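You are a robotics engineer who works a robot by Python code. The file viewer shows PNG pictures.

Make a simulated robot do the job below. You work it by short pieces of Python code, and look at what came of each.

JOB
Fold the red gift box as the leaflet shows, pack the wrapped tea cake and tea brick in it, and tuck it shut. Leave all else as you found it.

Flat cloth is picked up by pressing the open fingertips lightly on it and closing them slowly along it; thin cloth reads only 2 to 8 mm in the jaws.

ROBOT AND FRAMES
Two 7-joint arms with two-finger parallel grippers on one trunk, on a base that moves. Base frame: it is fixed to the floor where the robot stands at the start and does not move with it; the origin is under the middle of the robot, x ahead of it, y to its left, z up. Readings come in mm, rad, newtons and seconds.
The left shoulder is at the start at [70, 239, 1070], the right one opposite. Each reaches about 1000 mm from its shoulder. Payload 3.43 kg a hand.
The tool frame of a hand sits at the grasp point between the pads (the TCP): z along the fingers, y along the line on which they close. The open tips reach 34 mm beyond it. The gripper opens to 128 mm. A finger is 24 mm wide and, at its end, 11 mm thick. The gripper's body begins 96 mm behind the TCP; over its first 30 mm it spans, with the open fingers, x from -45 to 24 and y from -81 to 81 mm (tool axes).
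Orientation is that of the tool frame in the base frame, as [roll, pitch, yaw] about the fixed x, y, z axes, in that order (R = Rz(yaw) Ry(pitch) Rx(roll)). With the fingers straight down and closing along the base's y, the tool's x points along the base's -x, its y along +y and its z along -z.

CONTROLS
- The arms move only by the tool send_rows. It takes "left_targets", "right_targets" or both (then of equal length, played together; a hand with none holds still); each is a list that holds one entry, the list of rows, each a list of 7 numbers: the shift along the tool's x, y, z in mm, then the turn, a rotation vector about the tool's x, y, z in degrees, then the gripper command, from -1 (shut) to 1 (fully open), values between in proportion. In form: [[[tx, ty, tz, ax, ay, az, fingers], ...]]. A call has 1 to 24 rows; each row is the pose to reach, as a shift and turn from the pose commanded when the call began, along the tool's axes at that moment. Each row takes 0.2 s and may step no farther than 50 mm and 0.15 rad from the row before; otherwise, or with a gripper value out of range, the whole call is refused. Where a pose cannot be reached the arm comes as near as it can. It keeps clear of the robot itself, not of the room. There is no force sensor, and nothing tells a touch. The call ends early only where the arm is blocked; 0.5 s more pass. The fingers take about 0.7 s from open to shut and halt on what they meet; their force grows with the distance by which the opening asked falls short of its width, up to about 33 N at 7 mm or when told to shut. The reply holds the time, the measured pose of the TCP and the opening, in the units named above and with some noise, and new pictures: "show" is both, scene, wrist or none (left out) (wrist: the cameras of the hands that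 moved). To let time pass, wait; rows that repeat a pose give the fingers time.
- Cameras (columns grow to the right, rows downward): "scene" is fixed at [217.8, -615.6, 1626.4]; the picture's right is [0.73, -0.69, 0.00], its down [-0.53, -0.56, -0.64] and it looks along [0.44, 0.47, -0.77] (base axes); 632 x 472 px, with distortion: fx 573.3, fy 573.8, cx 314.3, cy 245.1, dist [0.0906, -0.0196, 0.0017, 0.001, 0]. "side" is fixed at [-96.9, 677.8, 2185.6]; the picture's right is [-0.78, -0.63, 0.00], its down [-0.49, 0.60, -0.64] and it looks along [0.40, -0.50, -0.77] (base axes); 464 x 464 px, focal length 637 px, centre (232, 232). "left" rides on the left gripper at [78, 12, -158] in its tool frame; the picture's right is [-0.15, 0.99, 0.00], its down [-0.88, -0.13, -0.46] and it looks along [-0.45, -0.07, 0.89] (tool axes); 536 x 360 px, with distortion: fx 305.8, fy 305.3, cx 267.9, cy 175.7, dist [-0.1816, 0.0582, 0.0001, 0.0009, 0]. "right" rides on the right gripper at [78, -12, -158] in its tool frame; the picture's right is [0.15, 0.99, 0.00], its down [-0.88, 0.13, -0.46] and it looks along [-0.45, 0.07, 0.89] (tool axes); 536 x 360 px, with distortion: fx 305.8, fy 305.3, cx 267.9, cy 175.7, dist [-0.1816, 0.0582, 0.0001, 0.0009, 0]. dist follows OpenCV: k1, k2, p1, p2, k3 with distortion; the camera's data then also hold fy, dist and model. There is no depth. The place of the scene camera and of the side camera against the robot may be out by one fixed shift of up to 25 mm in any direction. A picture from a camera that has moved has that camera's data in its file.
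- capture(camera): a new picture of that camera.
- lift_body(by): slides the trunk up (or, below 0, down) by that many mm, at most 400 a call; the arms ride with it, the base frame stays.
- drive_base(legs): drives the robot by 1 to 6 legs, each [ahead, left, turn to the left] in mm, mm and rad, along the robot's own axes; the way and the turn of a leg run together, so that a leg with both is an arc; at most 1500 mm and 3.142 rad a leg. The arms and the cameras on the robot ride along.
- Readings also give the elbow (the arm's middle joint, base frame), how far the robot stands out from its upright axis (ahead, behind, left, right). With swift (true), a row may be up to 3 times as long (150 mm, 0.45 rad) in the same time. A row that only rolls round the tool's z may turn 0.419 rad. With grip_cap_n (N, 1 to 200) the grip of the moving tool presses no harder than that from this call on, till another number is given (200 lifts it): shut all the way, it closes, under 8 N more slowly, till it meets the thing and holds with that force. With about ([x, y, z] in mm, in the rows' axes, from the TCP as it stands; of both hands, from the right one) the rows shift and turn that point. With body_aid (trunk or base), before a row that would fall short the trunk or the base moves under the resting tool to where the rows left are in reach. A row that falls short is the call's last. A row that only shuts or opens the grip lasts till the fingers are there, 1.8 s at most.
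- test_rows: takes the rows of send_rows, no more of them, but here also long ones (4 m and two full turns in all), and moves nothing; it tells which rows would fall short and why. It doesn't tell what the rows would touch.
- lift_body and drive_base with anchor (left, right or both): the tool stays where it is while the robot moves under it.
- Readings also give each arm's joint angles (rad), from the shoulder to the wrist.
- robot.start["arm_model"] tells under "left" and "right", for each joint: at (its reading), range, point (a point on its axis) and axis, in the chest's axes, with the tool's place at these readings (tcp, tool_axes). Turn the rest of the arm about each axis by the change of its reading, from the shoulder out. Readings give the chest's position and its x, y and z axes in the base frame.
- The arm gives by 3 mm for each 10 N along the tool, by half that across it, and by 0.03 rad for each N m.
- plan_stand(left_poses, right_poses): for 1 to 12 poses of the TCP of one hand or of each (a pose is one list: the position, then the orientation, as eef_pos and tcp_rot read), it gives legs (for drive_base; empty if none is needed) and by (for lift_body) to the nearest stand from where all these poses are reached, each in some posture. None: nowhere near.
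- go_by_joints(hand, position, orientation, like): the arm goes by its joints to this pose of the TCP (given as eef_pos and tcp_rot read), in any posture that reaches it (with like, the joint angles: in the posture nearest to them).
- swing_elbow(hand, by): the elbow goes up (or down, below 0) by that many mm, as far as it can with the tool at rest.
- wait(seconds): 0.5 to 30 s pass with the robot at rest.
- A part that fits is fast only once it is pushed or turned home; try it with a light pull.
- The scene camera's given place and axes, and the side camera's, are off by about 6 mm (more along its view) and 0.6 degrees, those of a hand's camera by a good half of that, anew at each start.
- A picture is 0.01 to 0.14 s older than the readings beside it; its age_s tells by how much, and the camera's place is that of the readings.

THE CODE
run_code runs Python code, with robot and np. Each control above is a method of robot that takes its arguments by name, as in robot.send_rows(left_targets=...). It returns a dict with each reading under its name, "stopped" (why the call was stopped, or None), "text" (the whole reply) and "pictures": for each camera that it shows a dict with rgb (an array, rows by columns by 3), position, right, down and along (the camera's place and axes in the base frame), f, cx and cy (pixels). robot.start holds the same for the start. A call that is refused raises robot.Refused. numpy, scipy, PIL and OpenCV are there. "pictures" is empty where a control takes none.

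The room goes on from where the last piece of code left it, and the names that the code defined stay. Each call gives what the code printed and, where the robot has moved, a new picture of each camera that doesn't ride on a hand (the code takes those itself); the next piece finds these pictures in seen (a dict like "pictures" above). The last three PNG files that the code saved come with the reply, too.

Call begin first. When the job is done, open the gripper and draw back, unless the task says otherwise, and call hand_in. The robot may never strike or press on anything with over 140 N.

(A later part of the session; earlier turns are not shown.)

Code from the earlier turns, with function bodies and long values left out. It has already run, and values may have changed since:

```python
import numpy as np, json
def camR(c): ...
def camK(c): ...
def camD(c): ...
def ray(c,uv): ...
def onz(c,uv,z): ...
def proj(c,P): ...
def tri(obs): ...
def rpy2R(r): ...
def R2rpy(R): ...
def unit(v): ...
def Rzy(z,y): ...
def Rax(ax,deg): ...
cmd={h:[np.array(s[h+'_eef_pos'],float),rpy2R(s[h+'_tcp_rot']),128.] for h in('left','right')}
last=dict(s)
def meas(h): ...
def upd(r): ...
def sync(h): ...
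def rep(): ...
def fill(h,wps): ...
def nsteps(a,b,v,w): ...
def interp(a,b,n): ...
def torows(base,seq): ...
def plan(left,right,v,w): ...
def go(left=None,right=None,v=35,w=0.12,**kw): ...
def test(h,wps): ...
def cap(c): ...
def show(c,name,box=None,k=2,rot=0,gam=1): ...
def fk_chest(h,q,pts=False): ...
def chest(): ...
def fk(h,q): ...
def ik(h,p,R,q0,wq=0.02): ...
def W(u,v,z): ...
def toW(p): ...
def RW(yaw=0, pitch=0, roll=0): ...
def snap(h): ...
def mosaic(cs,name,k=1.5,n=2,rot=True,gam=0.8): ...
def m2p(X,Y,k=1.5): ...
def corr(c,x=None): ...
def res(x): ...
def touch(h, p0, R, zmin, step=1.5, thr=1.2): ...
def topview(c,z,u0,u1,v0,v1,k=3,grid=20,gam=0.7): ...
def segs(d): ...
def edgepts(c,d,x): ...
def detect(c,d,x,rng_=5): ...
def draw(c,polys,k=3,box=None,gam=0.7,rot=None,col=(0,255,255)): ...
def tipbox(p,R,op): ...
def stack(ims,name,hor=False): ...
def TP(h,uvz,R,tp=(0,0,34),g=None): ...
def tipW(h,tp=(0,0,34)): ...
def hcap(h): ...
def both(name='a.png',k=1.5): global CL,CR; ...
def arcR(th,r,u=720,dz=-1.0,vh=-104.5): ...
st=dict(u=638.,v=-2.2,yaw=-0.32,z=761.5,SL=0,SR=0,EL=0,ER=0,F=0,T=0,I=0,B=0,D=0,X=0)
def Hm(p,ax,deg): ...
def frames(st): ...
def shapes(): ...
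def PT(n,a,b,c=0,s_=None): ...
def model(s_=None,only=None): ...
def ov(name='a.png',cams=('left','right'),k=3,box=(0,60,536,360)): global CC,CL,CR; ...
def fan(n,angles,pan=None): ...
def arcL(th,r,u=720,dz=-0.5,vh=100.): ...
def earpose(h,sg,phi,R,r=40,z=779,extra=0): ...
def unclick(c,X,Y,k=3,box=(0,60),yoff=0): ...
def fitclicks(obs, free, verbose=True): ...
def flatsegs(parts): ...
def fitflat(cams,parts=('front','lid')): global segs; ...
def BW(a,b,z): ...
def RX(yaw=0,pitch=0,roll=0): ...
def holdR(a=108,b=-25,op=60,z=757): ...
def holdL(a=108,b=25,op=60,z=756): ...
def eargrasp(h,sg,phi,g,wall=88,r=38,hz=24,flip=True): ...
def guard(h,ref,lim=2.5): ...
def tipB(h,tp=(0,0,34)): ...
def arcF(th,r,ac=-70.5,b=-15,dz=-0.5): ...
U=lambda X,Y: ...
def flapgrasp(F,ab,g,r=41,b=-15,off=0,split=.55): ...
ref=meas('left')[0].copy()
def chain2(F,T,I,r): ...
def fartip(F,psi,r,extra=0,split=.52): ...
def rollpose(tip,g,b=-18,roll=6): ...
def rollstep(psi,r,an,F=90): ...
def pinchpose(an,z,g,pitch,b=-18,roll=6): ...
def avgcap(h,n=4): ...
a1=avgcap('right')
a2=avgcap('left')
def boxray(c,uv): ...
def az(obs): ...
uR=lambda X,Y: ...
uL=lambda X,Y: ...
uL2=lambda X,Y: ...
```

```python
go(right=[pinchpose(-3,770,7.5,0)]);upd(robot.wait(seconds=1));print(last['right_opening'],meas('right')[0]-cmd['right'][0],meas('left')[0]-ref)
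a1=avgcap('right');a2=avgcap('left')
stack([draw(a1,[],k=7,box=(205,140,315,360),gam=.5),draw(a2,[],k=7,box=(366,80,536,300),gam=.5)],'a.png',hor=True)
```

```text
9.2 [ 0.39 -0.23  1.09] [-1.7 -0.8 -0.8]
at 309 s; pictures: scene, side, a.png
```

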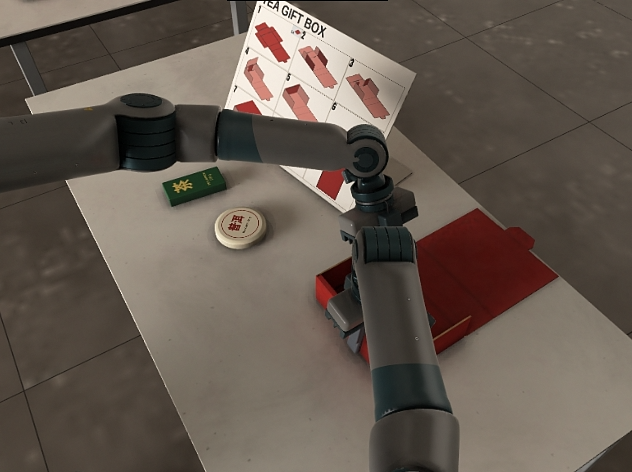

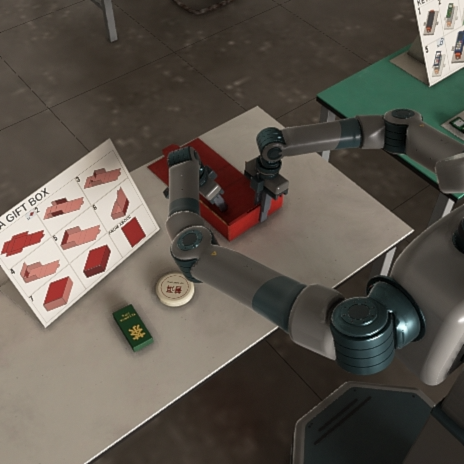

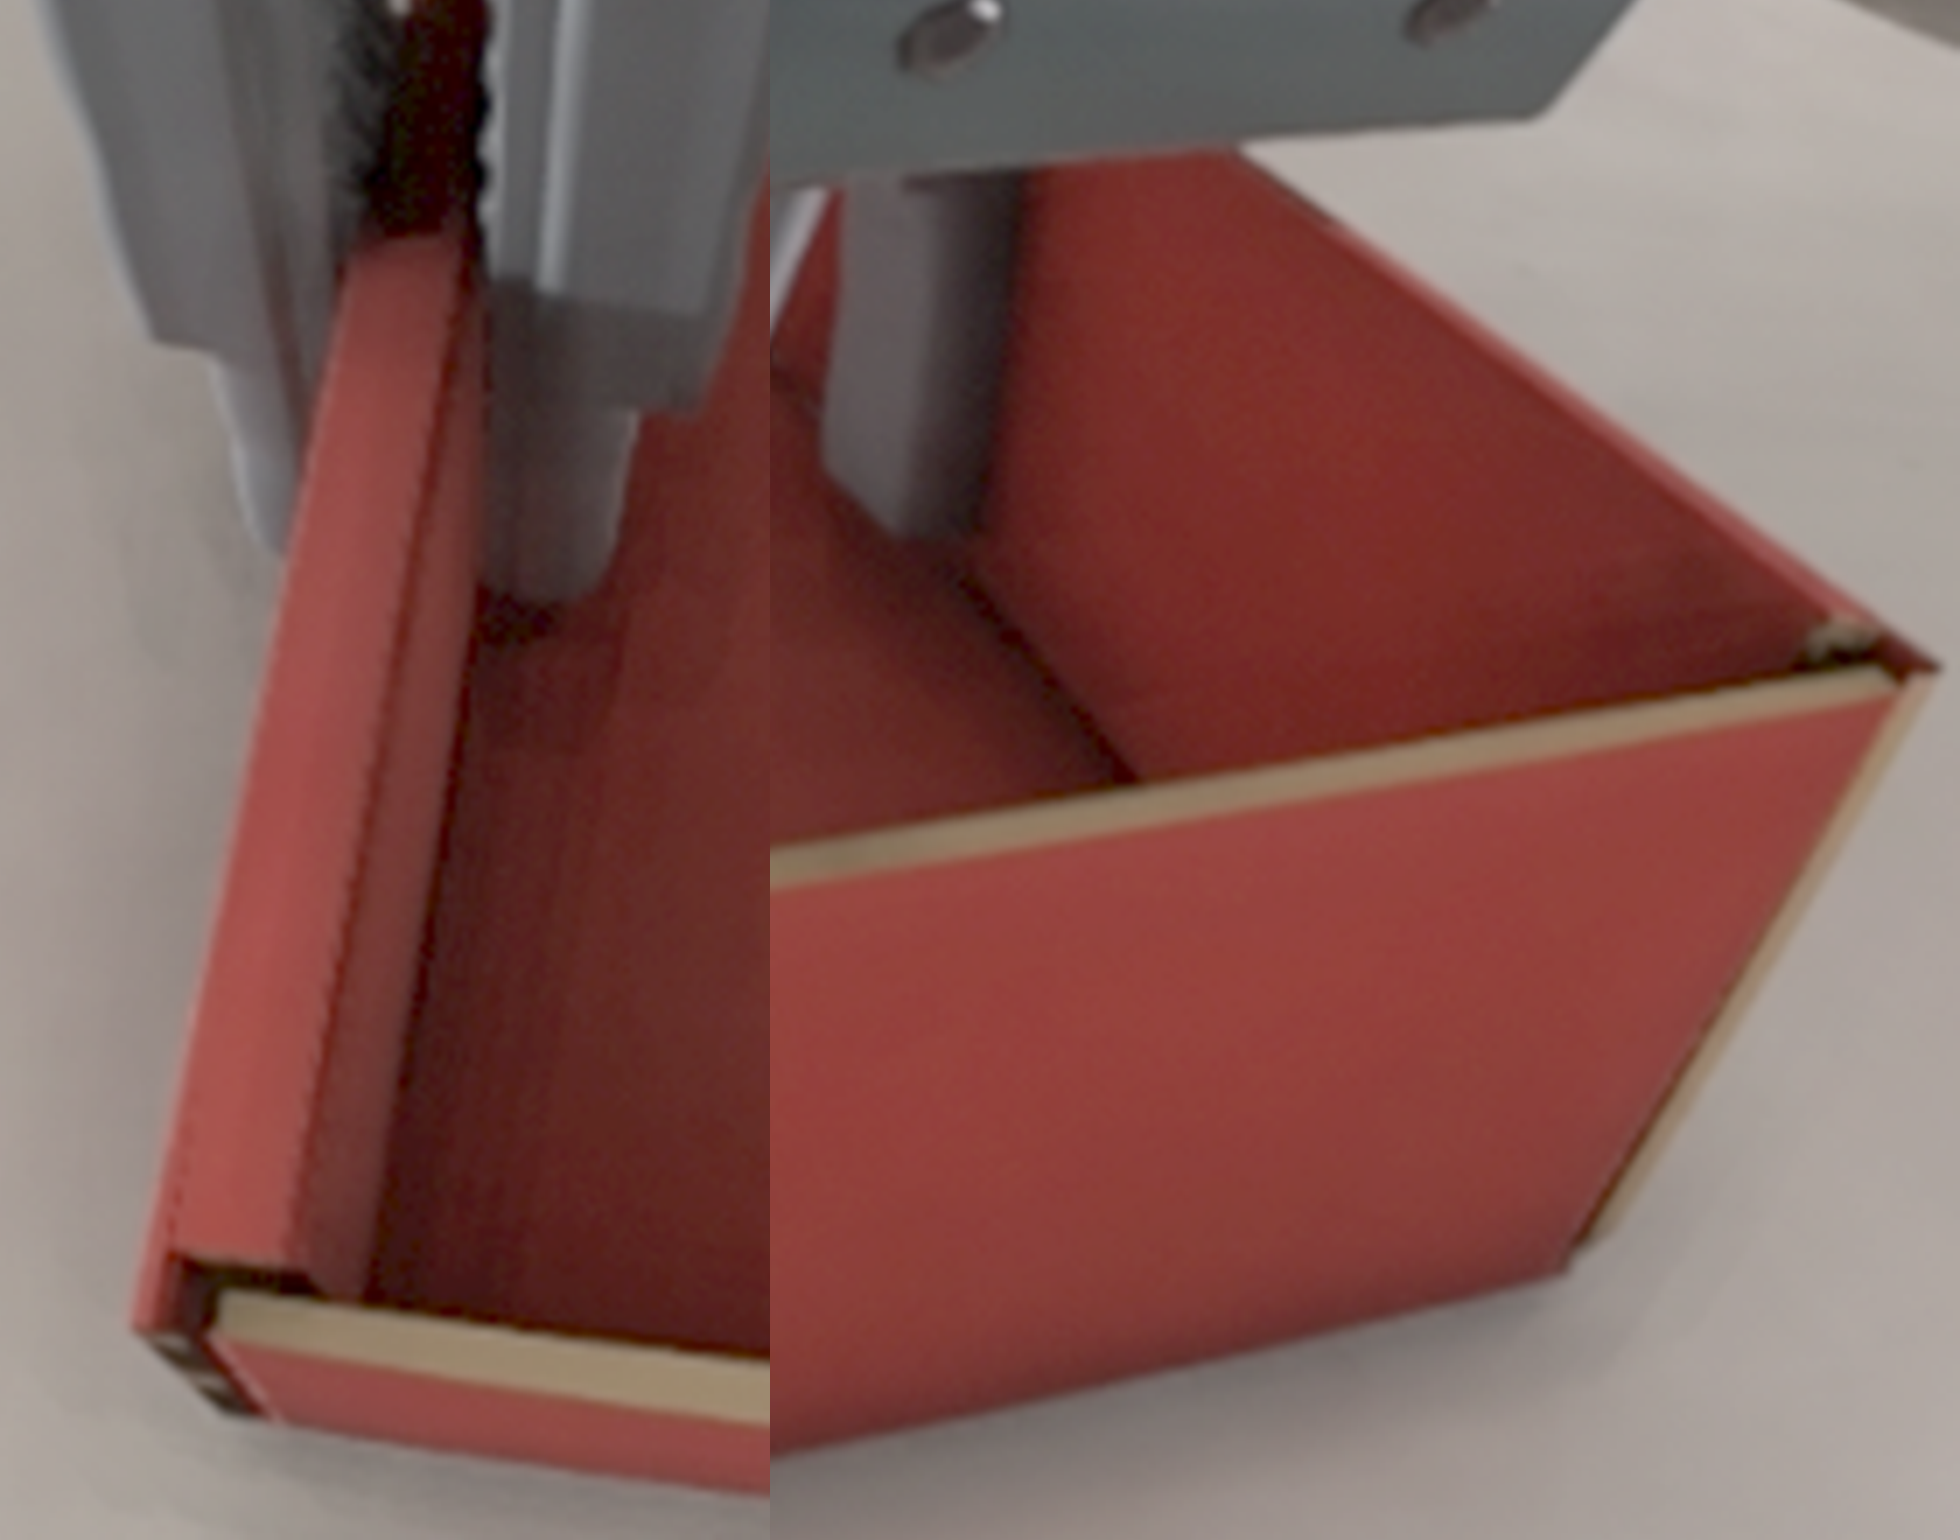

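```python
go(right=[(None,None,0)]);upd(robot.wait(seconds=1));print(last['right_opening'],meas('right')[0]-cmd['right'][0],meas('left')[0]-ref)
a1=avgcap('right');a2=avgcap('left')
stack([draw(a1,[],k=7,box=(205,140,315,360),gam=.5),draw(a2,[],k=7,box=(366,80,536,300),gam=.5)],'a.png',hor=True)
```

```text
9.2 [ 0.19 -0.23  1.09] [-1.8 -0.9 -0.8]
at 315 s; pictures: scene, side, a.png
```

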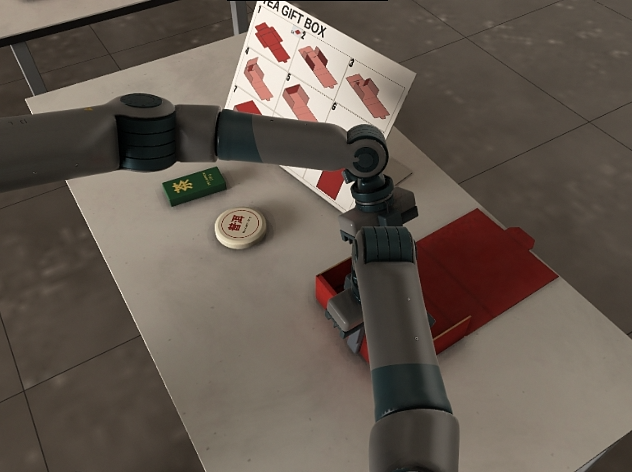

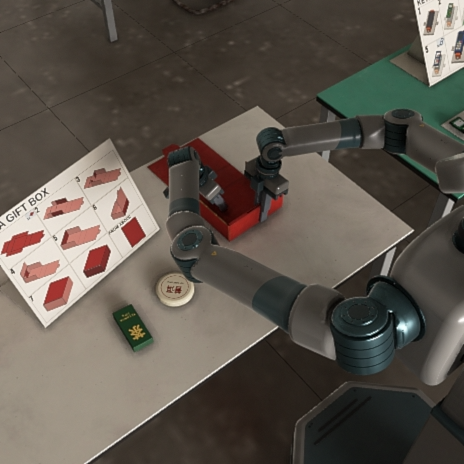

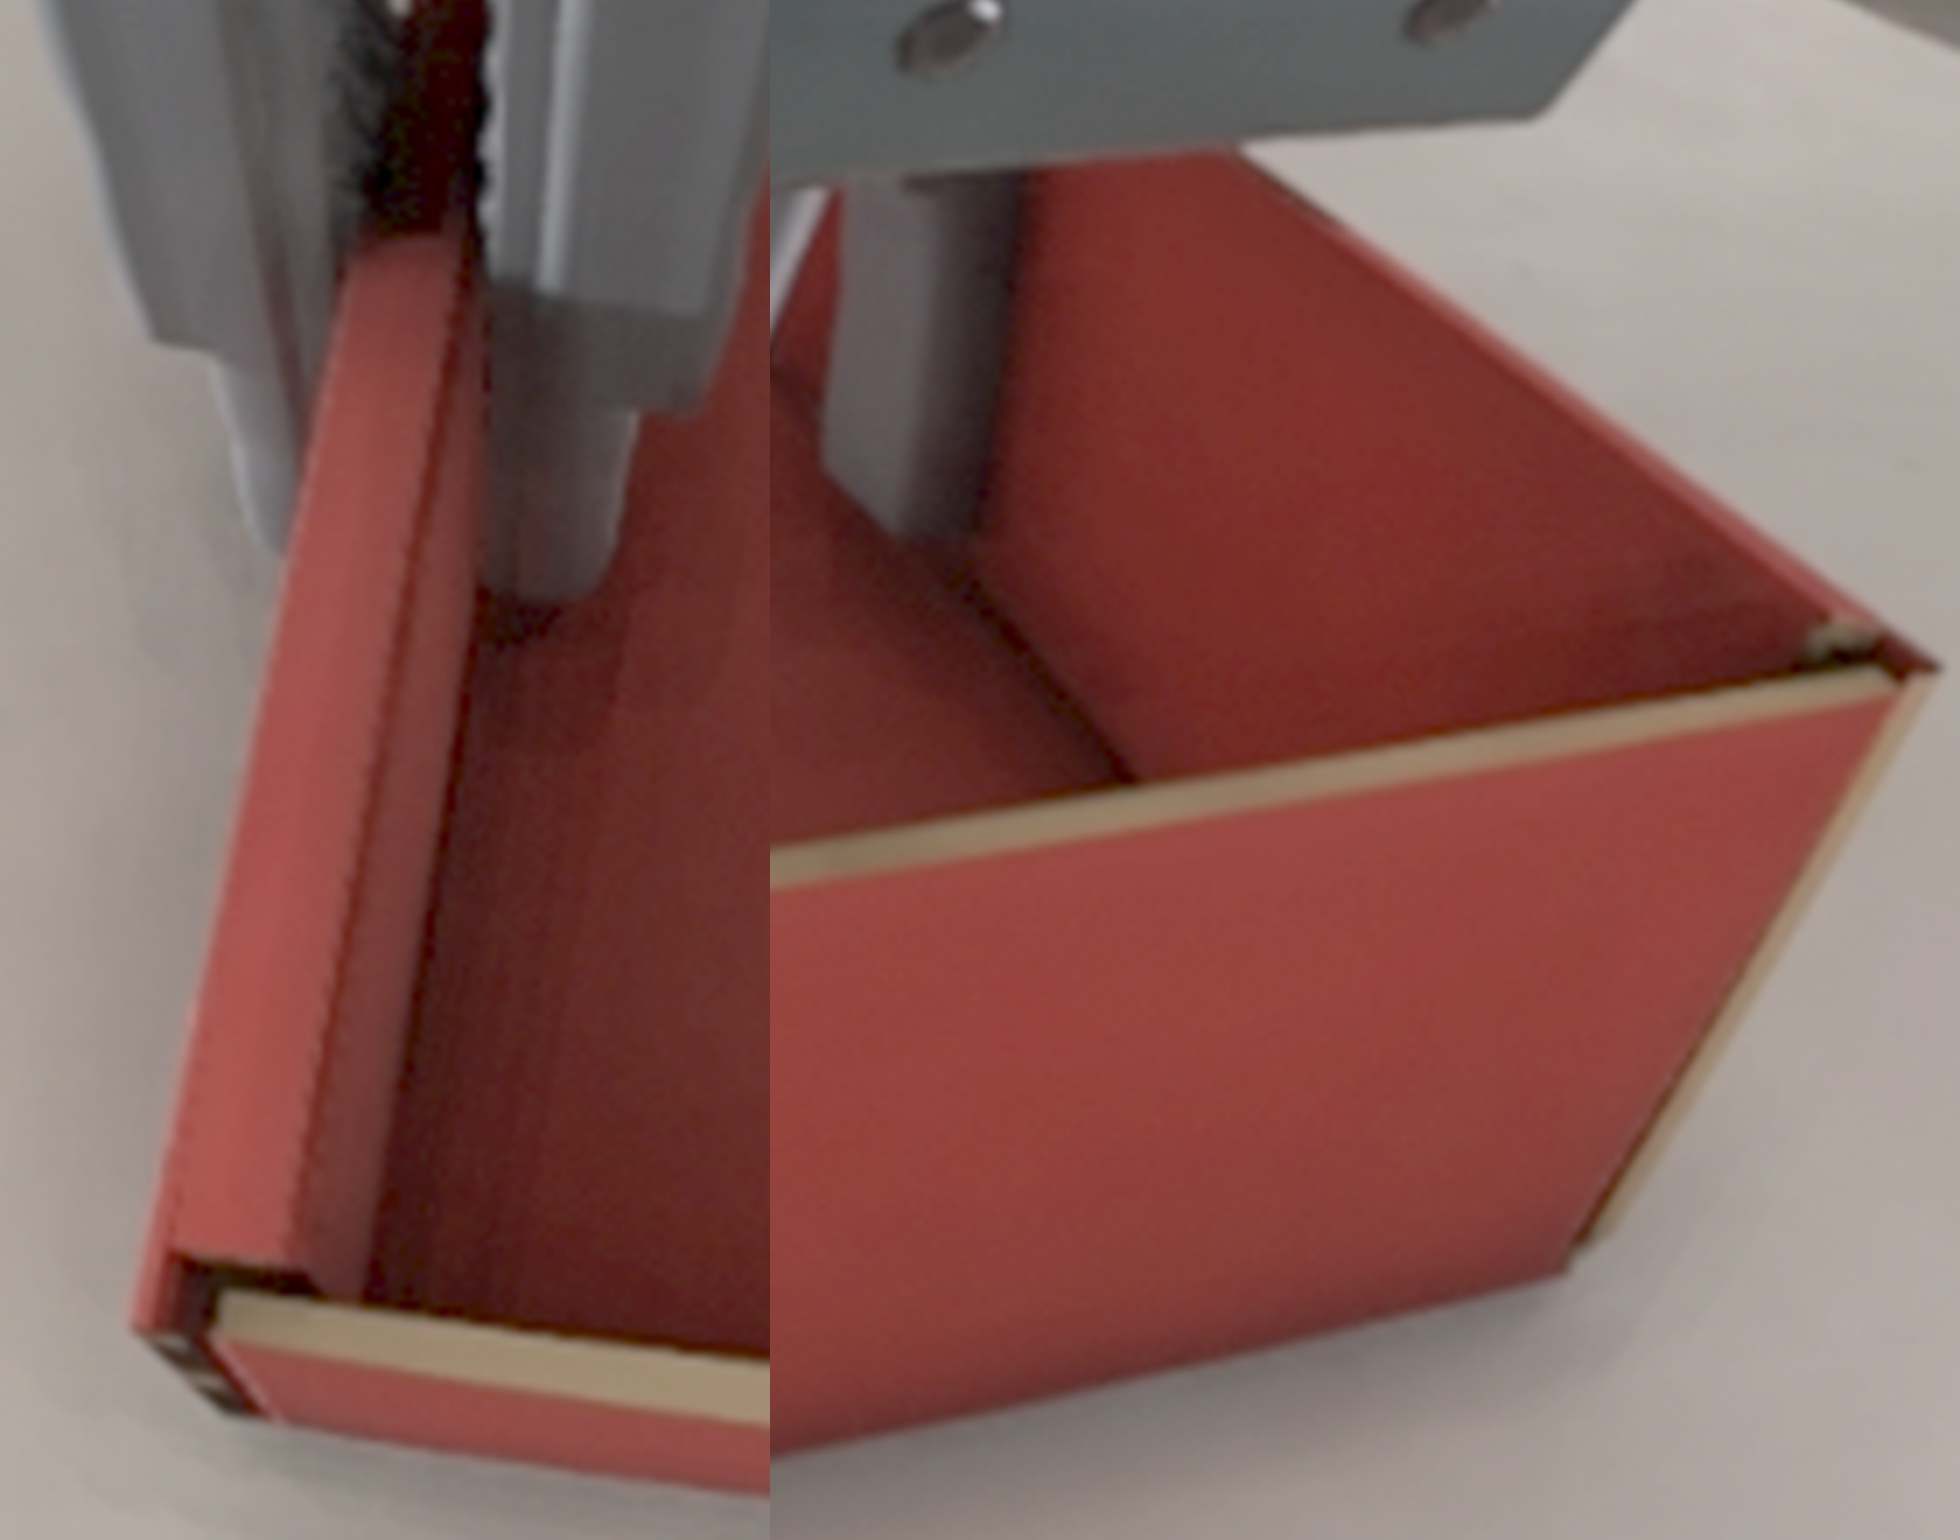

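```python
go(right=[(None,None,13.5)]);upd(robot.wait(seconds=1));print(last['right_opening'],meas('right')[0]-cmd['right'][0],meas('left')[0]-ref)
b1=avgcap('right');b2=avgcap('left')
stack([draw(b1,[],k=7,box=(205,140,315,360),gam=.5),draw(b2,[],k=7,box=(366,80,536,300),gam=.5)],'a.png',hor=True)
```

```text
13.9 [-0.31  0.27  0.09] [-1.8 -0.9 -0.8]
at 317 s; pictures: scene, side, a.png
```

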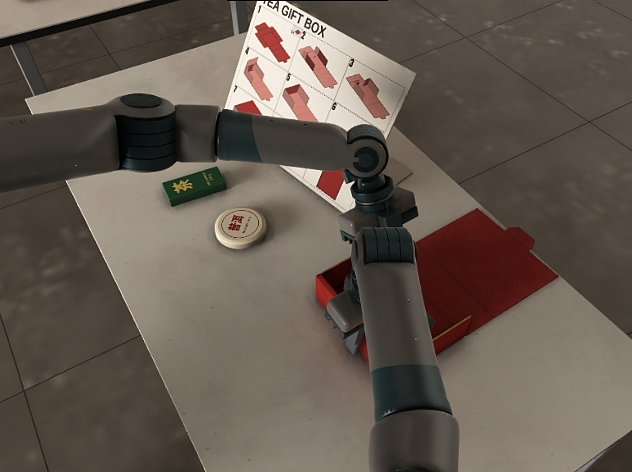

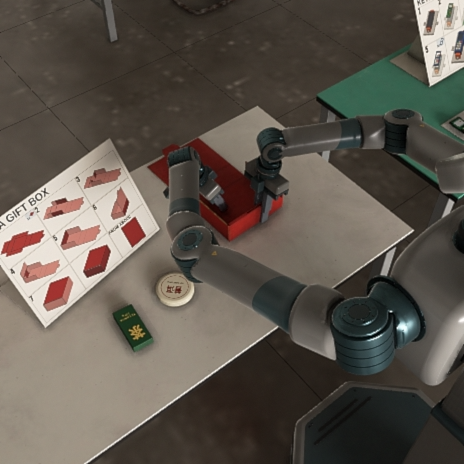

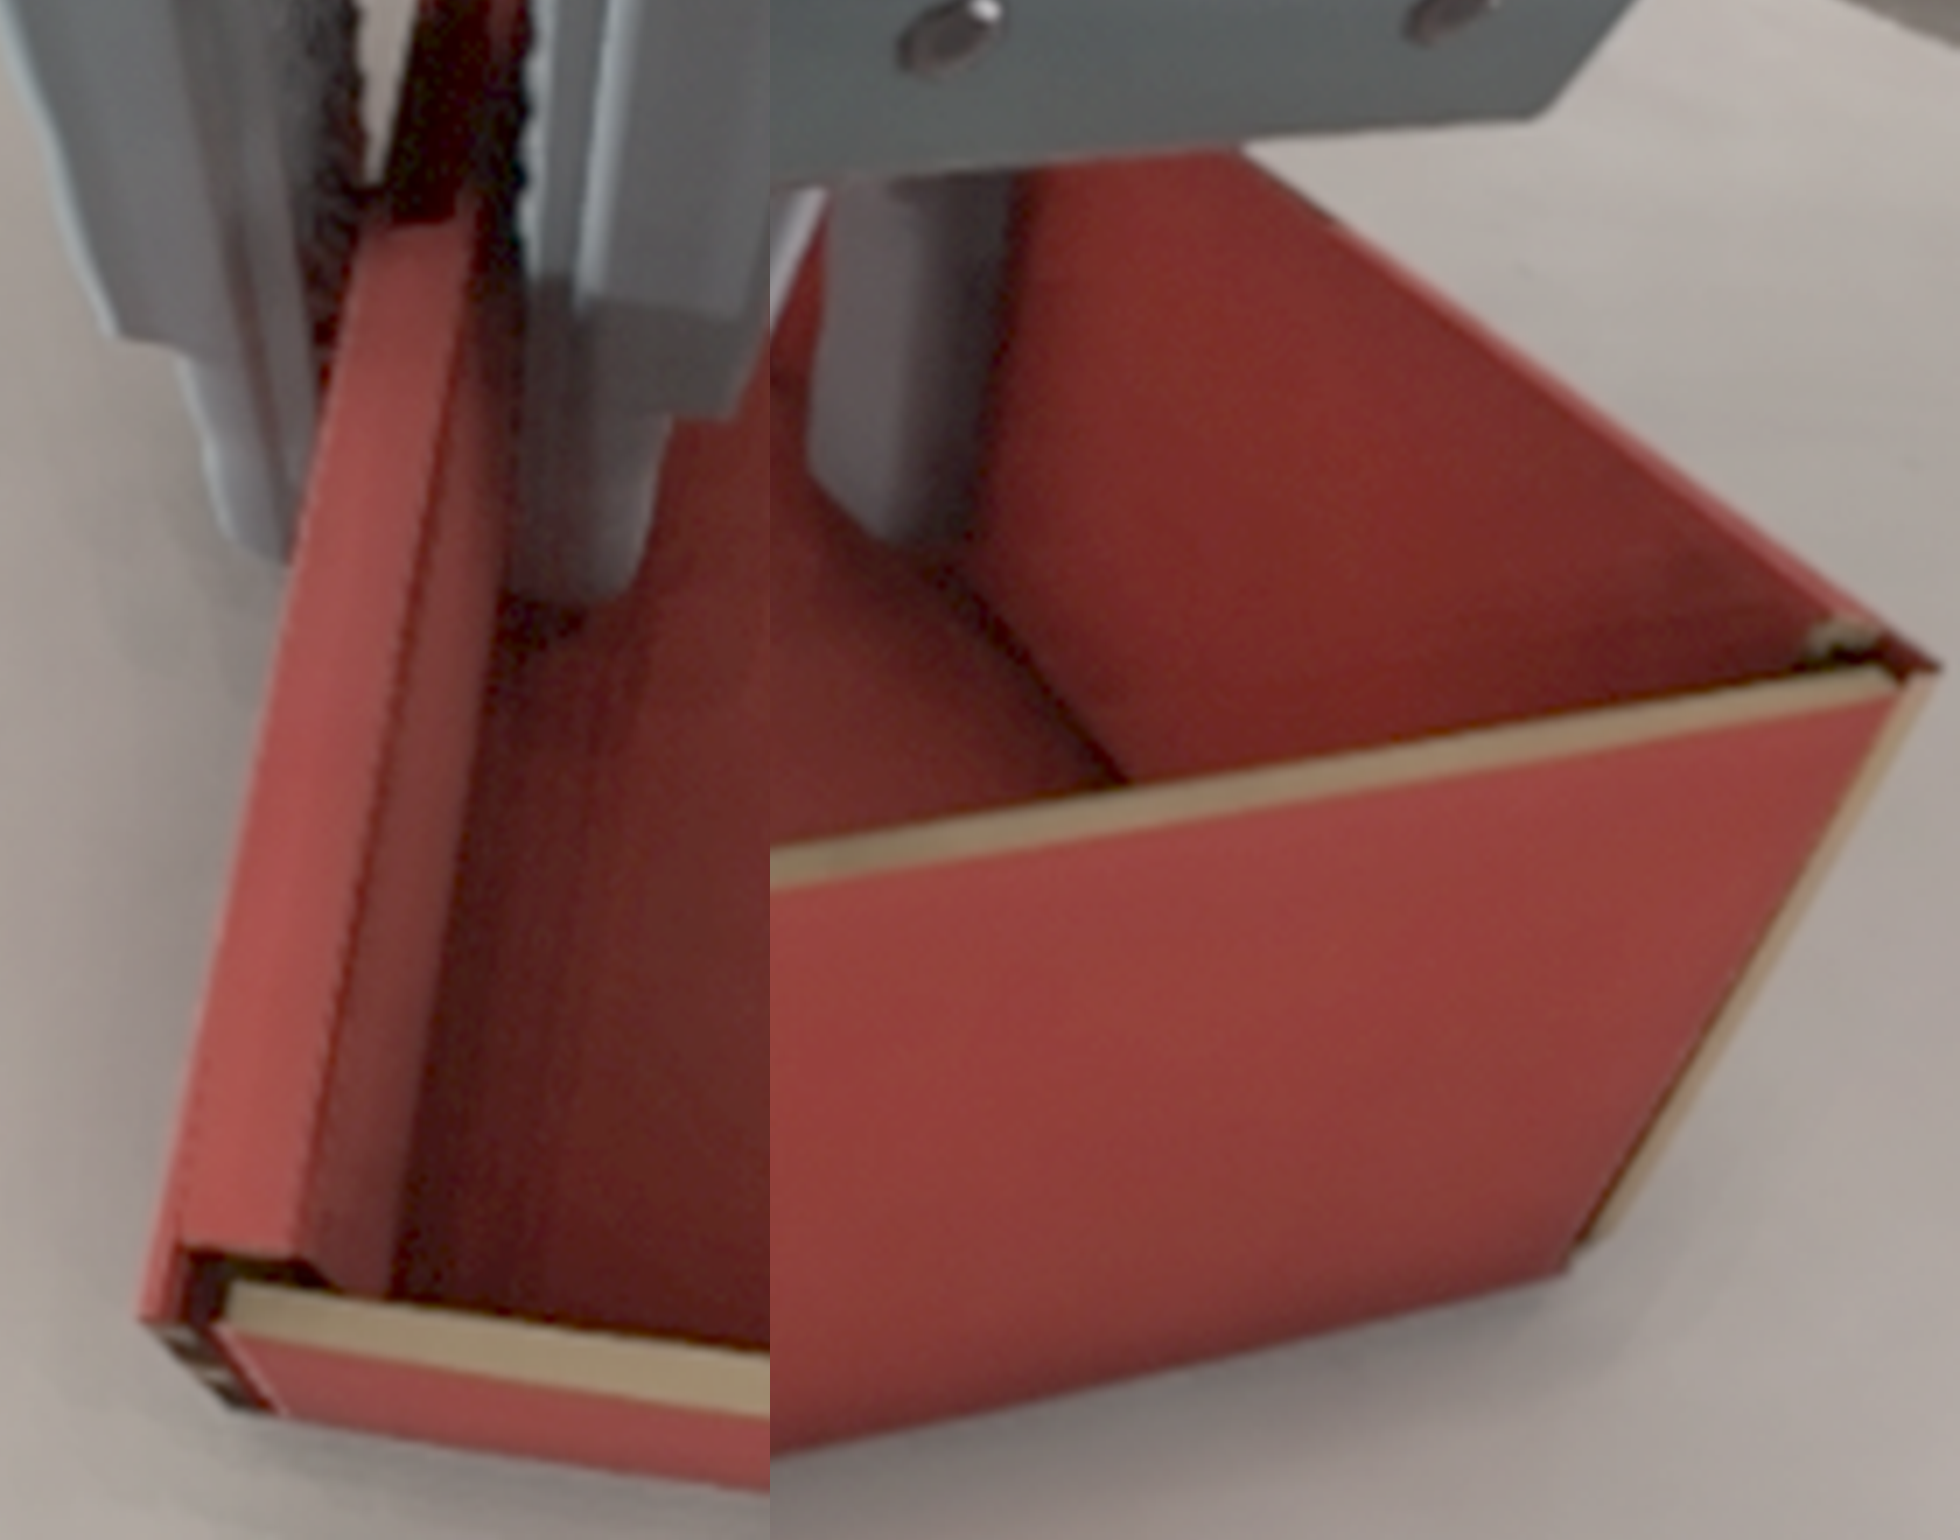

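```python
go(right=[(None,None,19)]);upd(robot.wait(seconds=1));b0=hcap('left')
go(right=[(None,None,34)]);upd(robot.wait(seconds=2))
b1=avgcap('right');b2=avgcap('left')
stack([draw(b1,[],k=7,box=(205,140,315,360),gam=.5),draw(b2,[],k=7,box=(366,80,536,300),gam=.5)],'a.png',hor=True)
```

```text
at 321 s; pictures: scene, side, a.png
```

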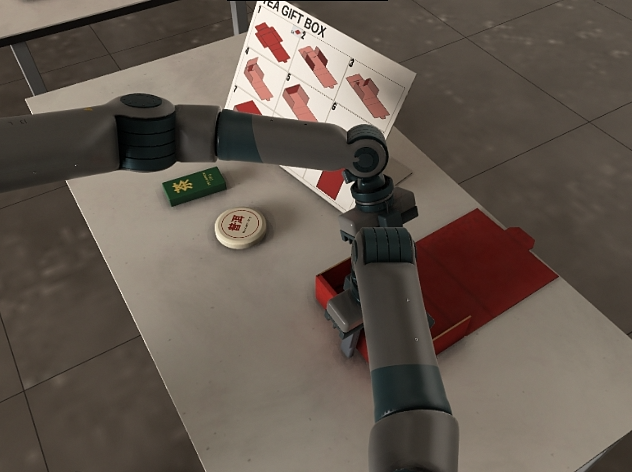

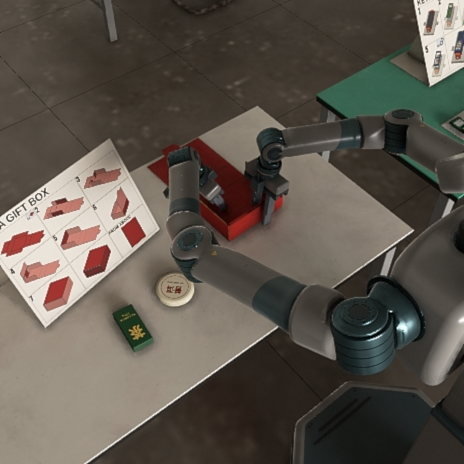

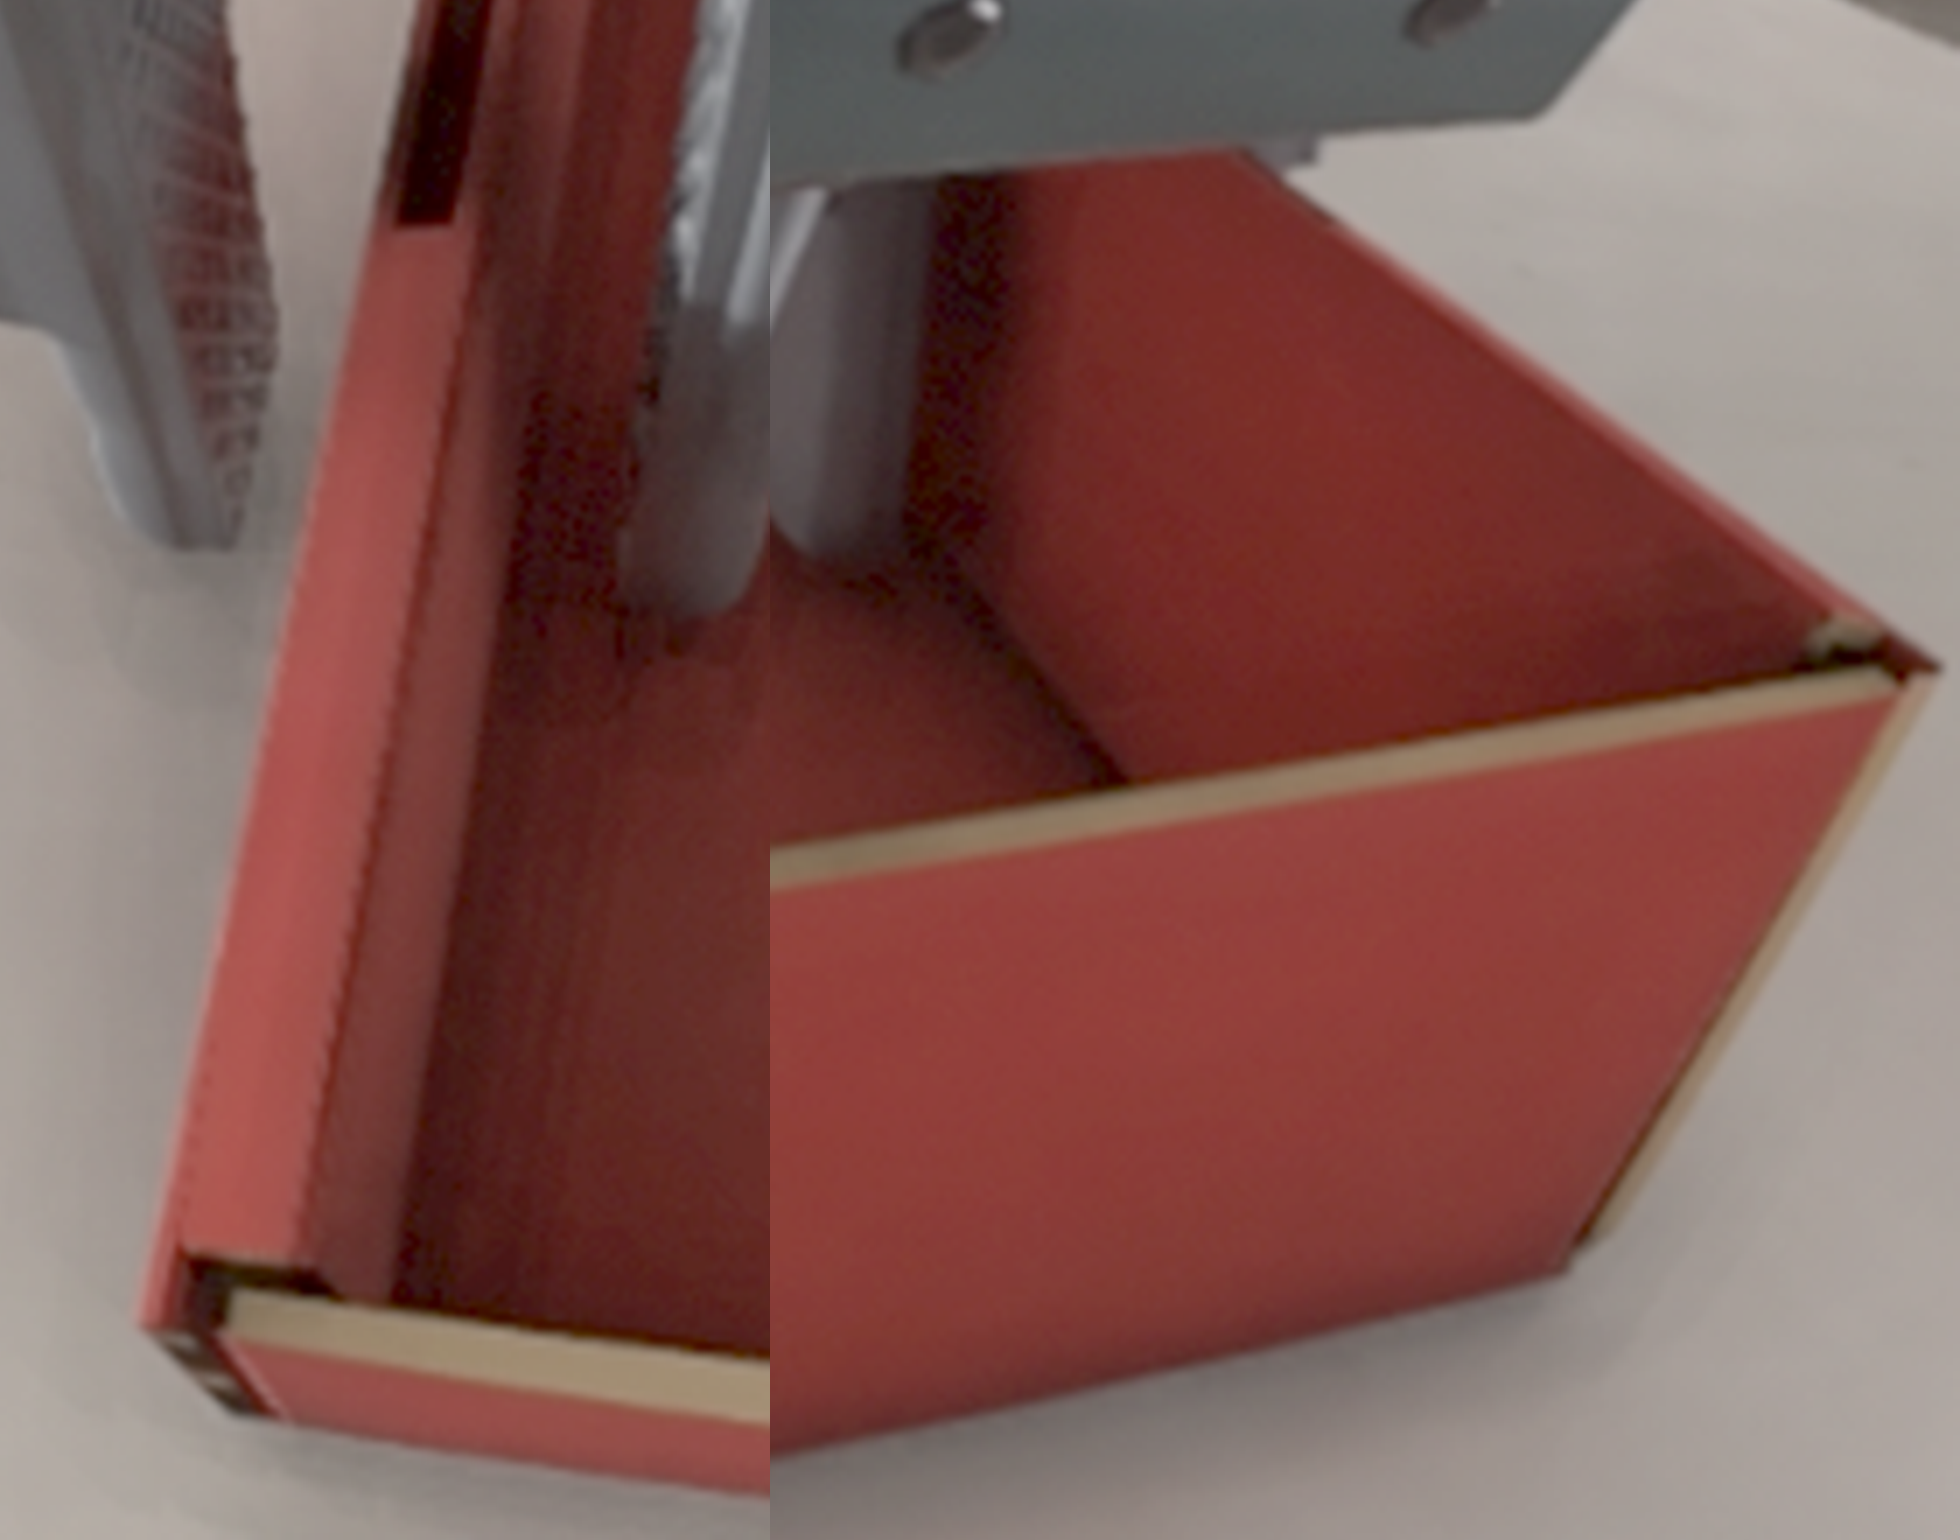

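```python
st['u']-=2.5
go(right=[pinchpose(-12,850,34,0)],v=15)
Rp=RX(90,0,0)
go(right=[TP('right',BW(12,-60,850),Rp,(0,0,34),0)]);upd(robot.wait(seconds=0.5))
go(right=[TP('right',BW(12,-60,837),Rp,(0,0,34),0)],v=5)
cs=[avgcap('left',2)];cr=[avgcap('right',2)]
for z_ in(834,832,830,828,826.5):
    go(right=[TP('right',BW(12,-60,z_),Rp,(0,0,34),0)]);print(z_,tipB('right'))
cs.append(avgcap('left',2));cr.append(avgcap('right',2))
stack([draw(c,[],k=8,box=(446,120,536,210),gam=.5) for c in cs],'a.png',hor=True)
stack([draw(c,[],k=5,box=(190,130,330,360),gam=.5) for c in cr],'b.png',hor=True)
```

```text
834 [ 12.63 -61.09 834.6 ]
832 [ 10.08 -59.79 832.4 ]
830 [  9.97 -59.71 832.2 ]
828 [ 11.41 -59.38 832.1 ]
826.5 [ 11.43 -59.37 831.8 ]
at 328 s; pictures: scene, side, a.png, b.png
```

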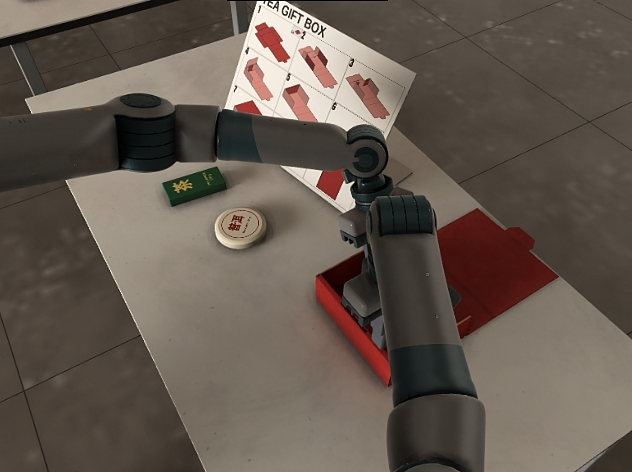

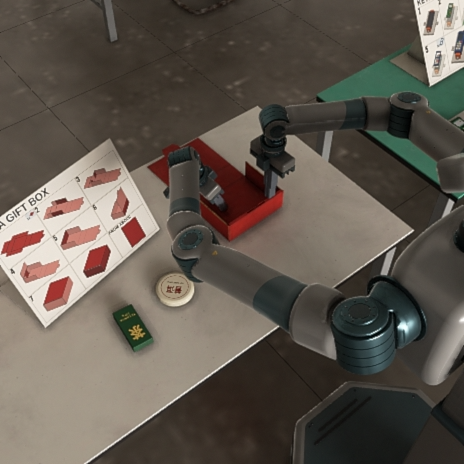

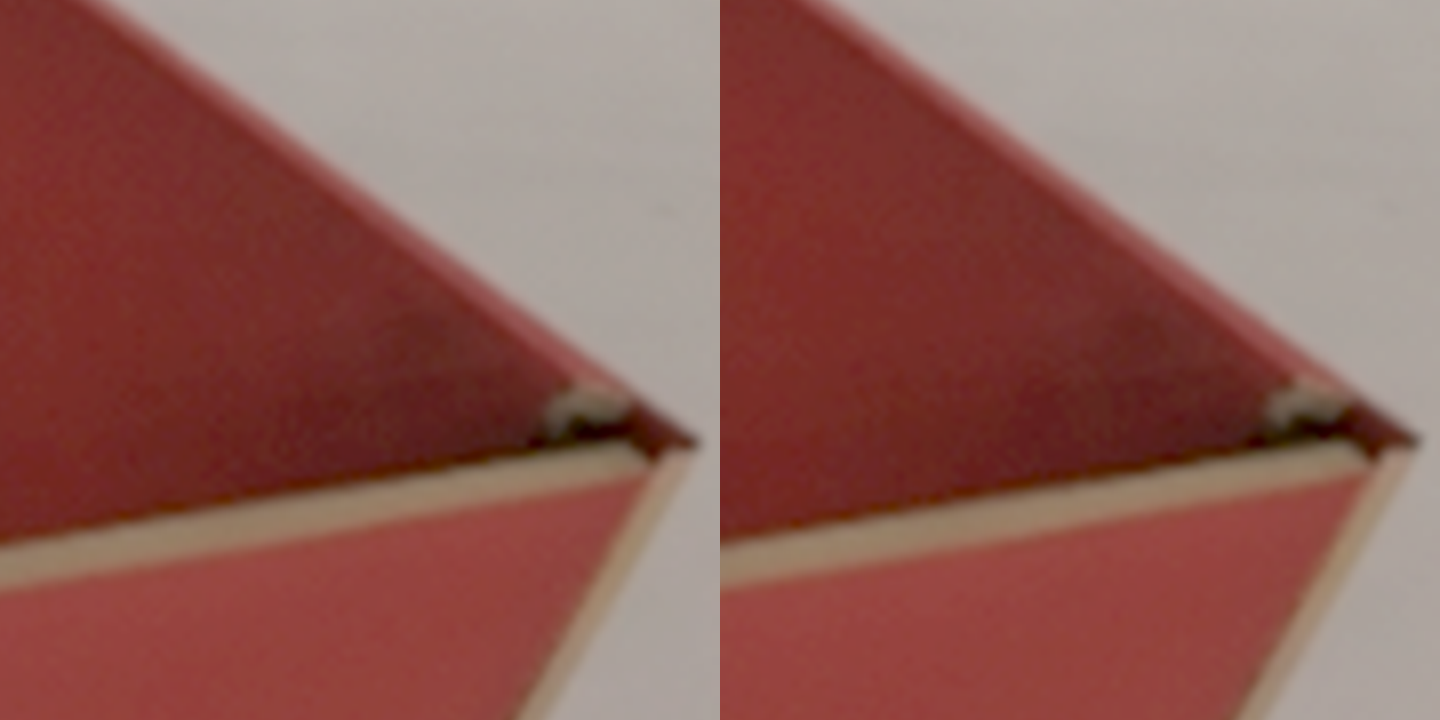

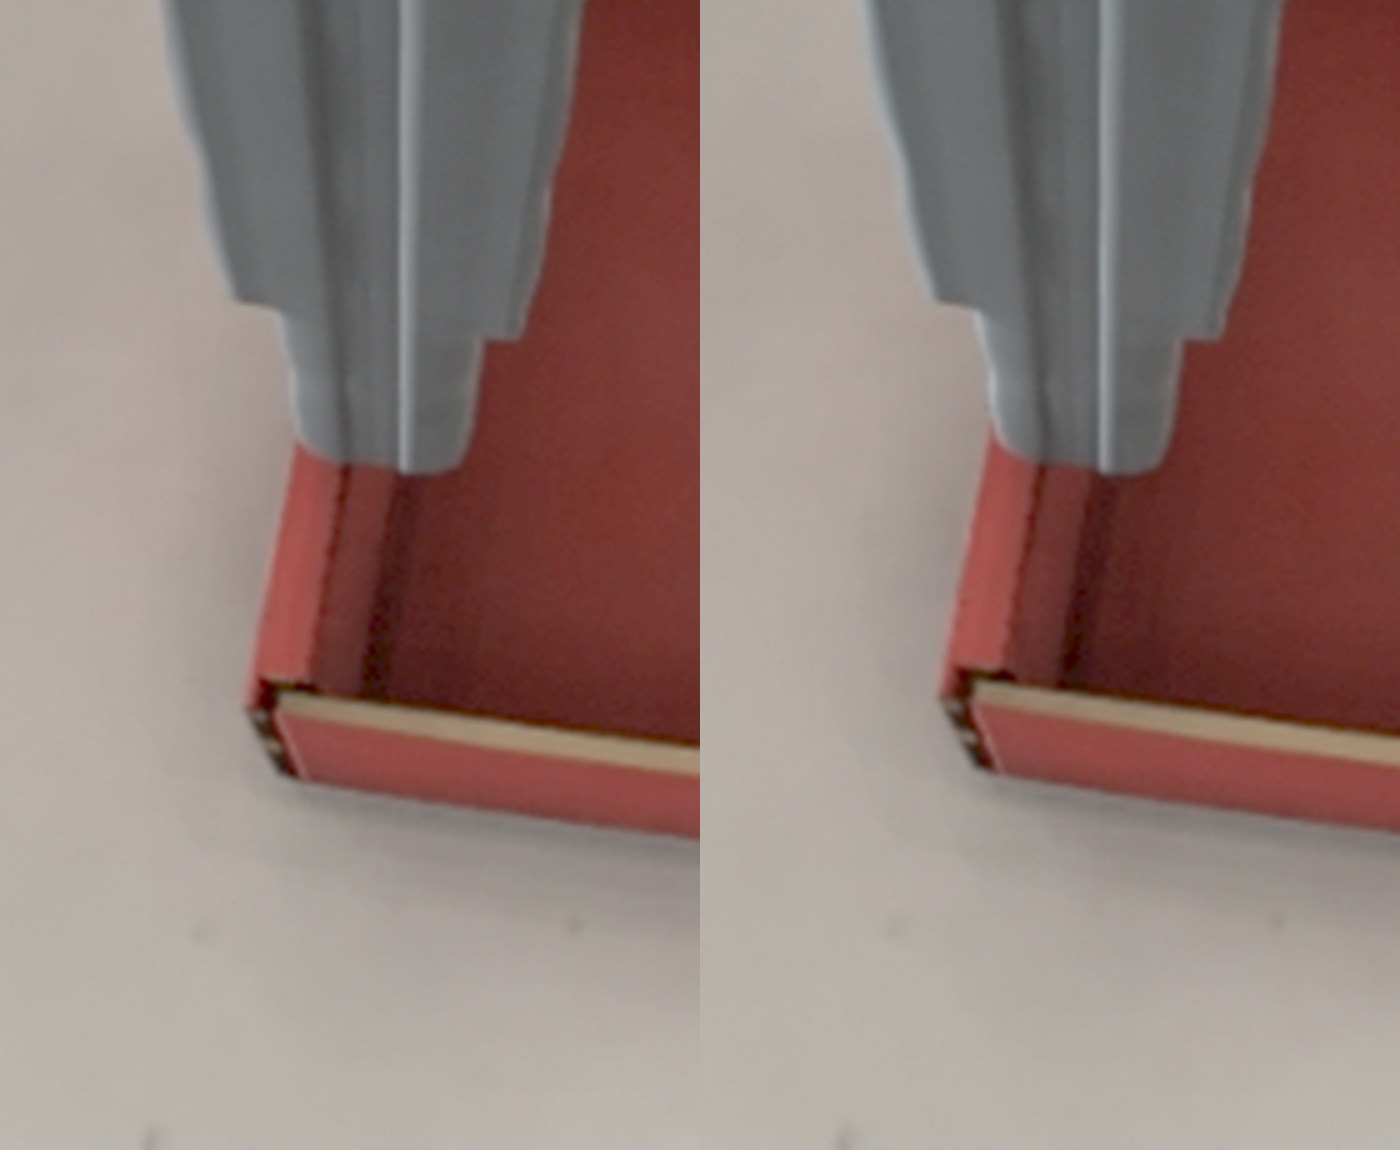

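```python
st.update(F=89,T=90,I=89,SL=90,SR=90,EL=90,ER=90)
go(right=[TP('right',BW(12,-60,850),Rp,(0,0,34),0)],left=[holdL(a=125,b=45,op=36,z=790)],v=10)
go(left=[holdL(a=110,b=90,op=36,z=880),(W(600,230,960),RW(-60),100)],right=[TP('right',BW(3,-20,860),Rp,(0,0,34),36),TP('right',BW(3,0,850),Rp,(0,0,34),36)])
ov(cams=('right',))
go(right=[TP('right',BW(3,0,790),Rp,(0,0,34),36)],v=15)
go(right=[(None,None,6)]);upd(robot.wait(seconds=0.5));print(last['right_opening'])
st.update(u=415,v=-5,yaw=0)
go(right=[TP('right',BW(3,0,791),RX(90),(0,0,34),6)],v=14)
go(right=[(None,None,36)]);upd(robot.wait(seconds=0.5))
go(right=[TP('right',BW(3,0,860),RX(90),(0,0,34),36)],v=20);rep()
```

```text
8.7
left p [612.  -43.3 959.1] err [-0.71 -0.53 -0.9 ] rot err deg [-0.46 -0.25  0.  ] open 99.4 q [1.538, 0.754, -1.478, 1.819, 1.559, -1.637, 0.017] elb [476.8, 268.8, 1174.7]
right p [ 385.4 -233.9  893.9] err [-0.43  0.9   0.9 ] rot err deg [-0.06 -0.02  0.07] open 35.6 q [1.311, 0.295, -1.449, 2.175, 1.386, -1.749, 0.278] elb [368.3, -566.7, 1078.7]
at 343 s; pictures: scene, side, a.png
```

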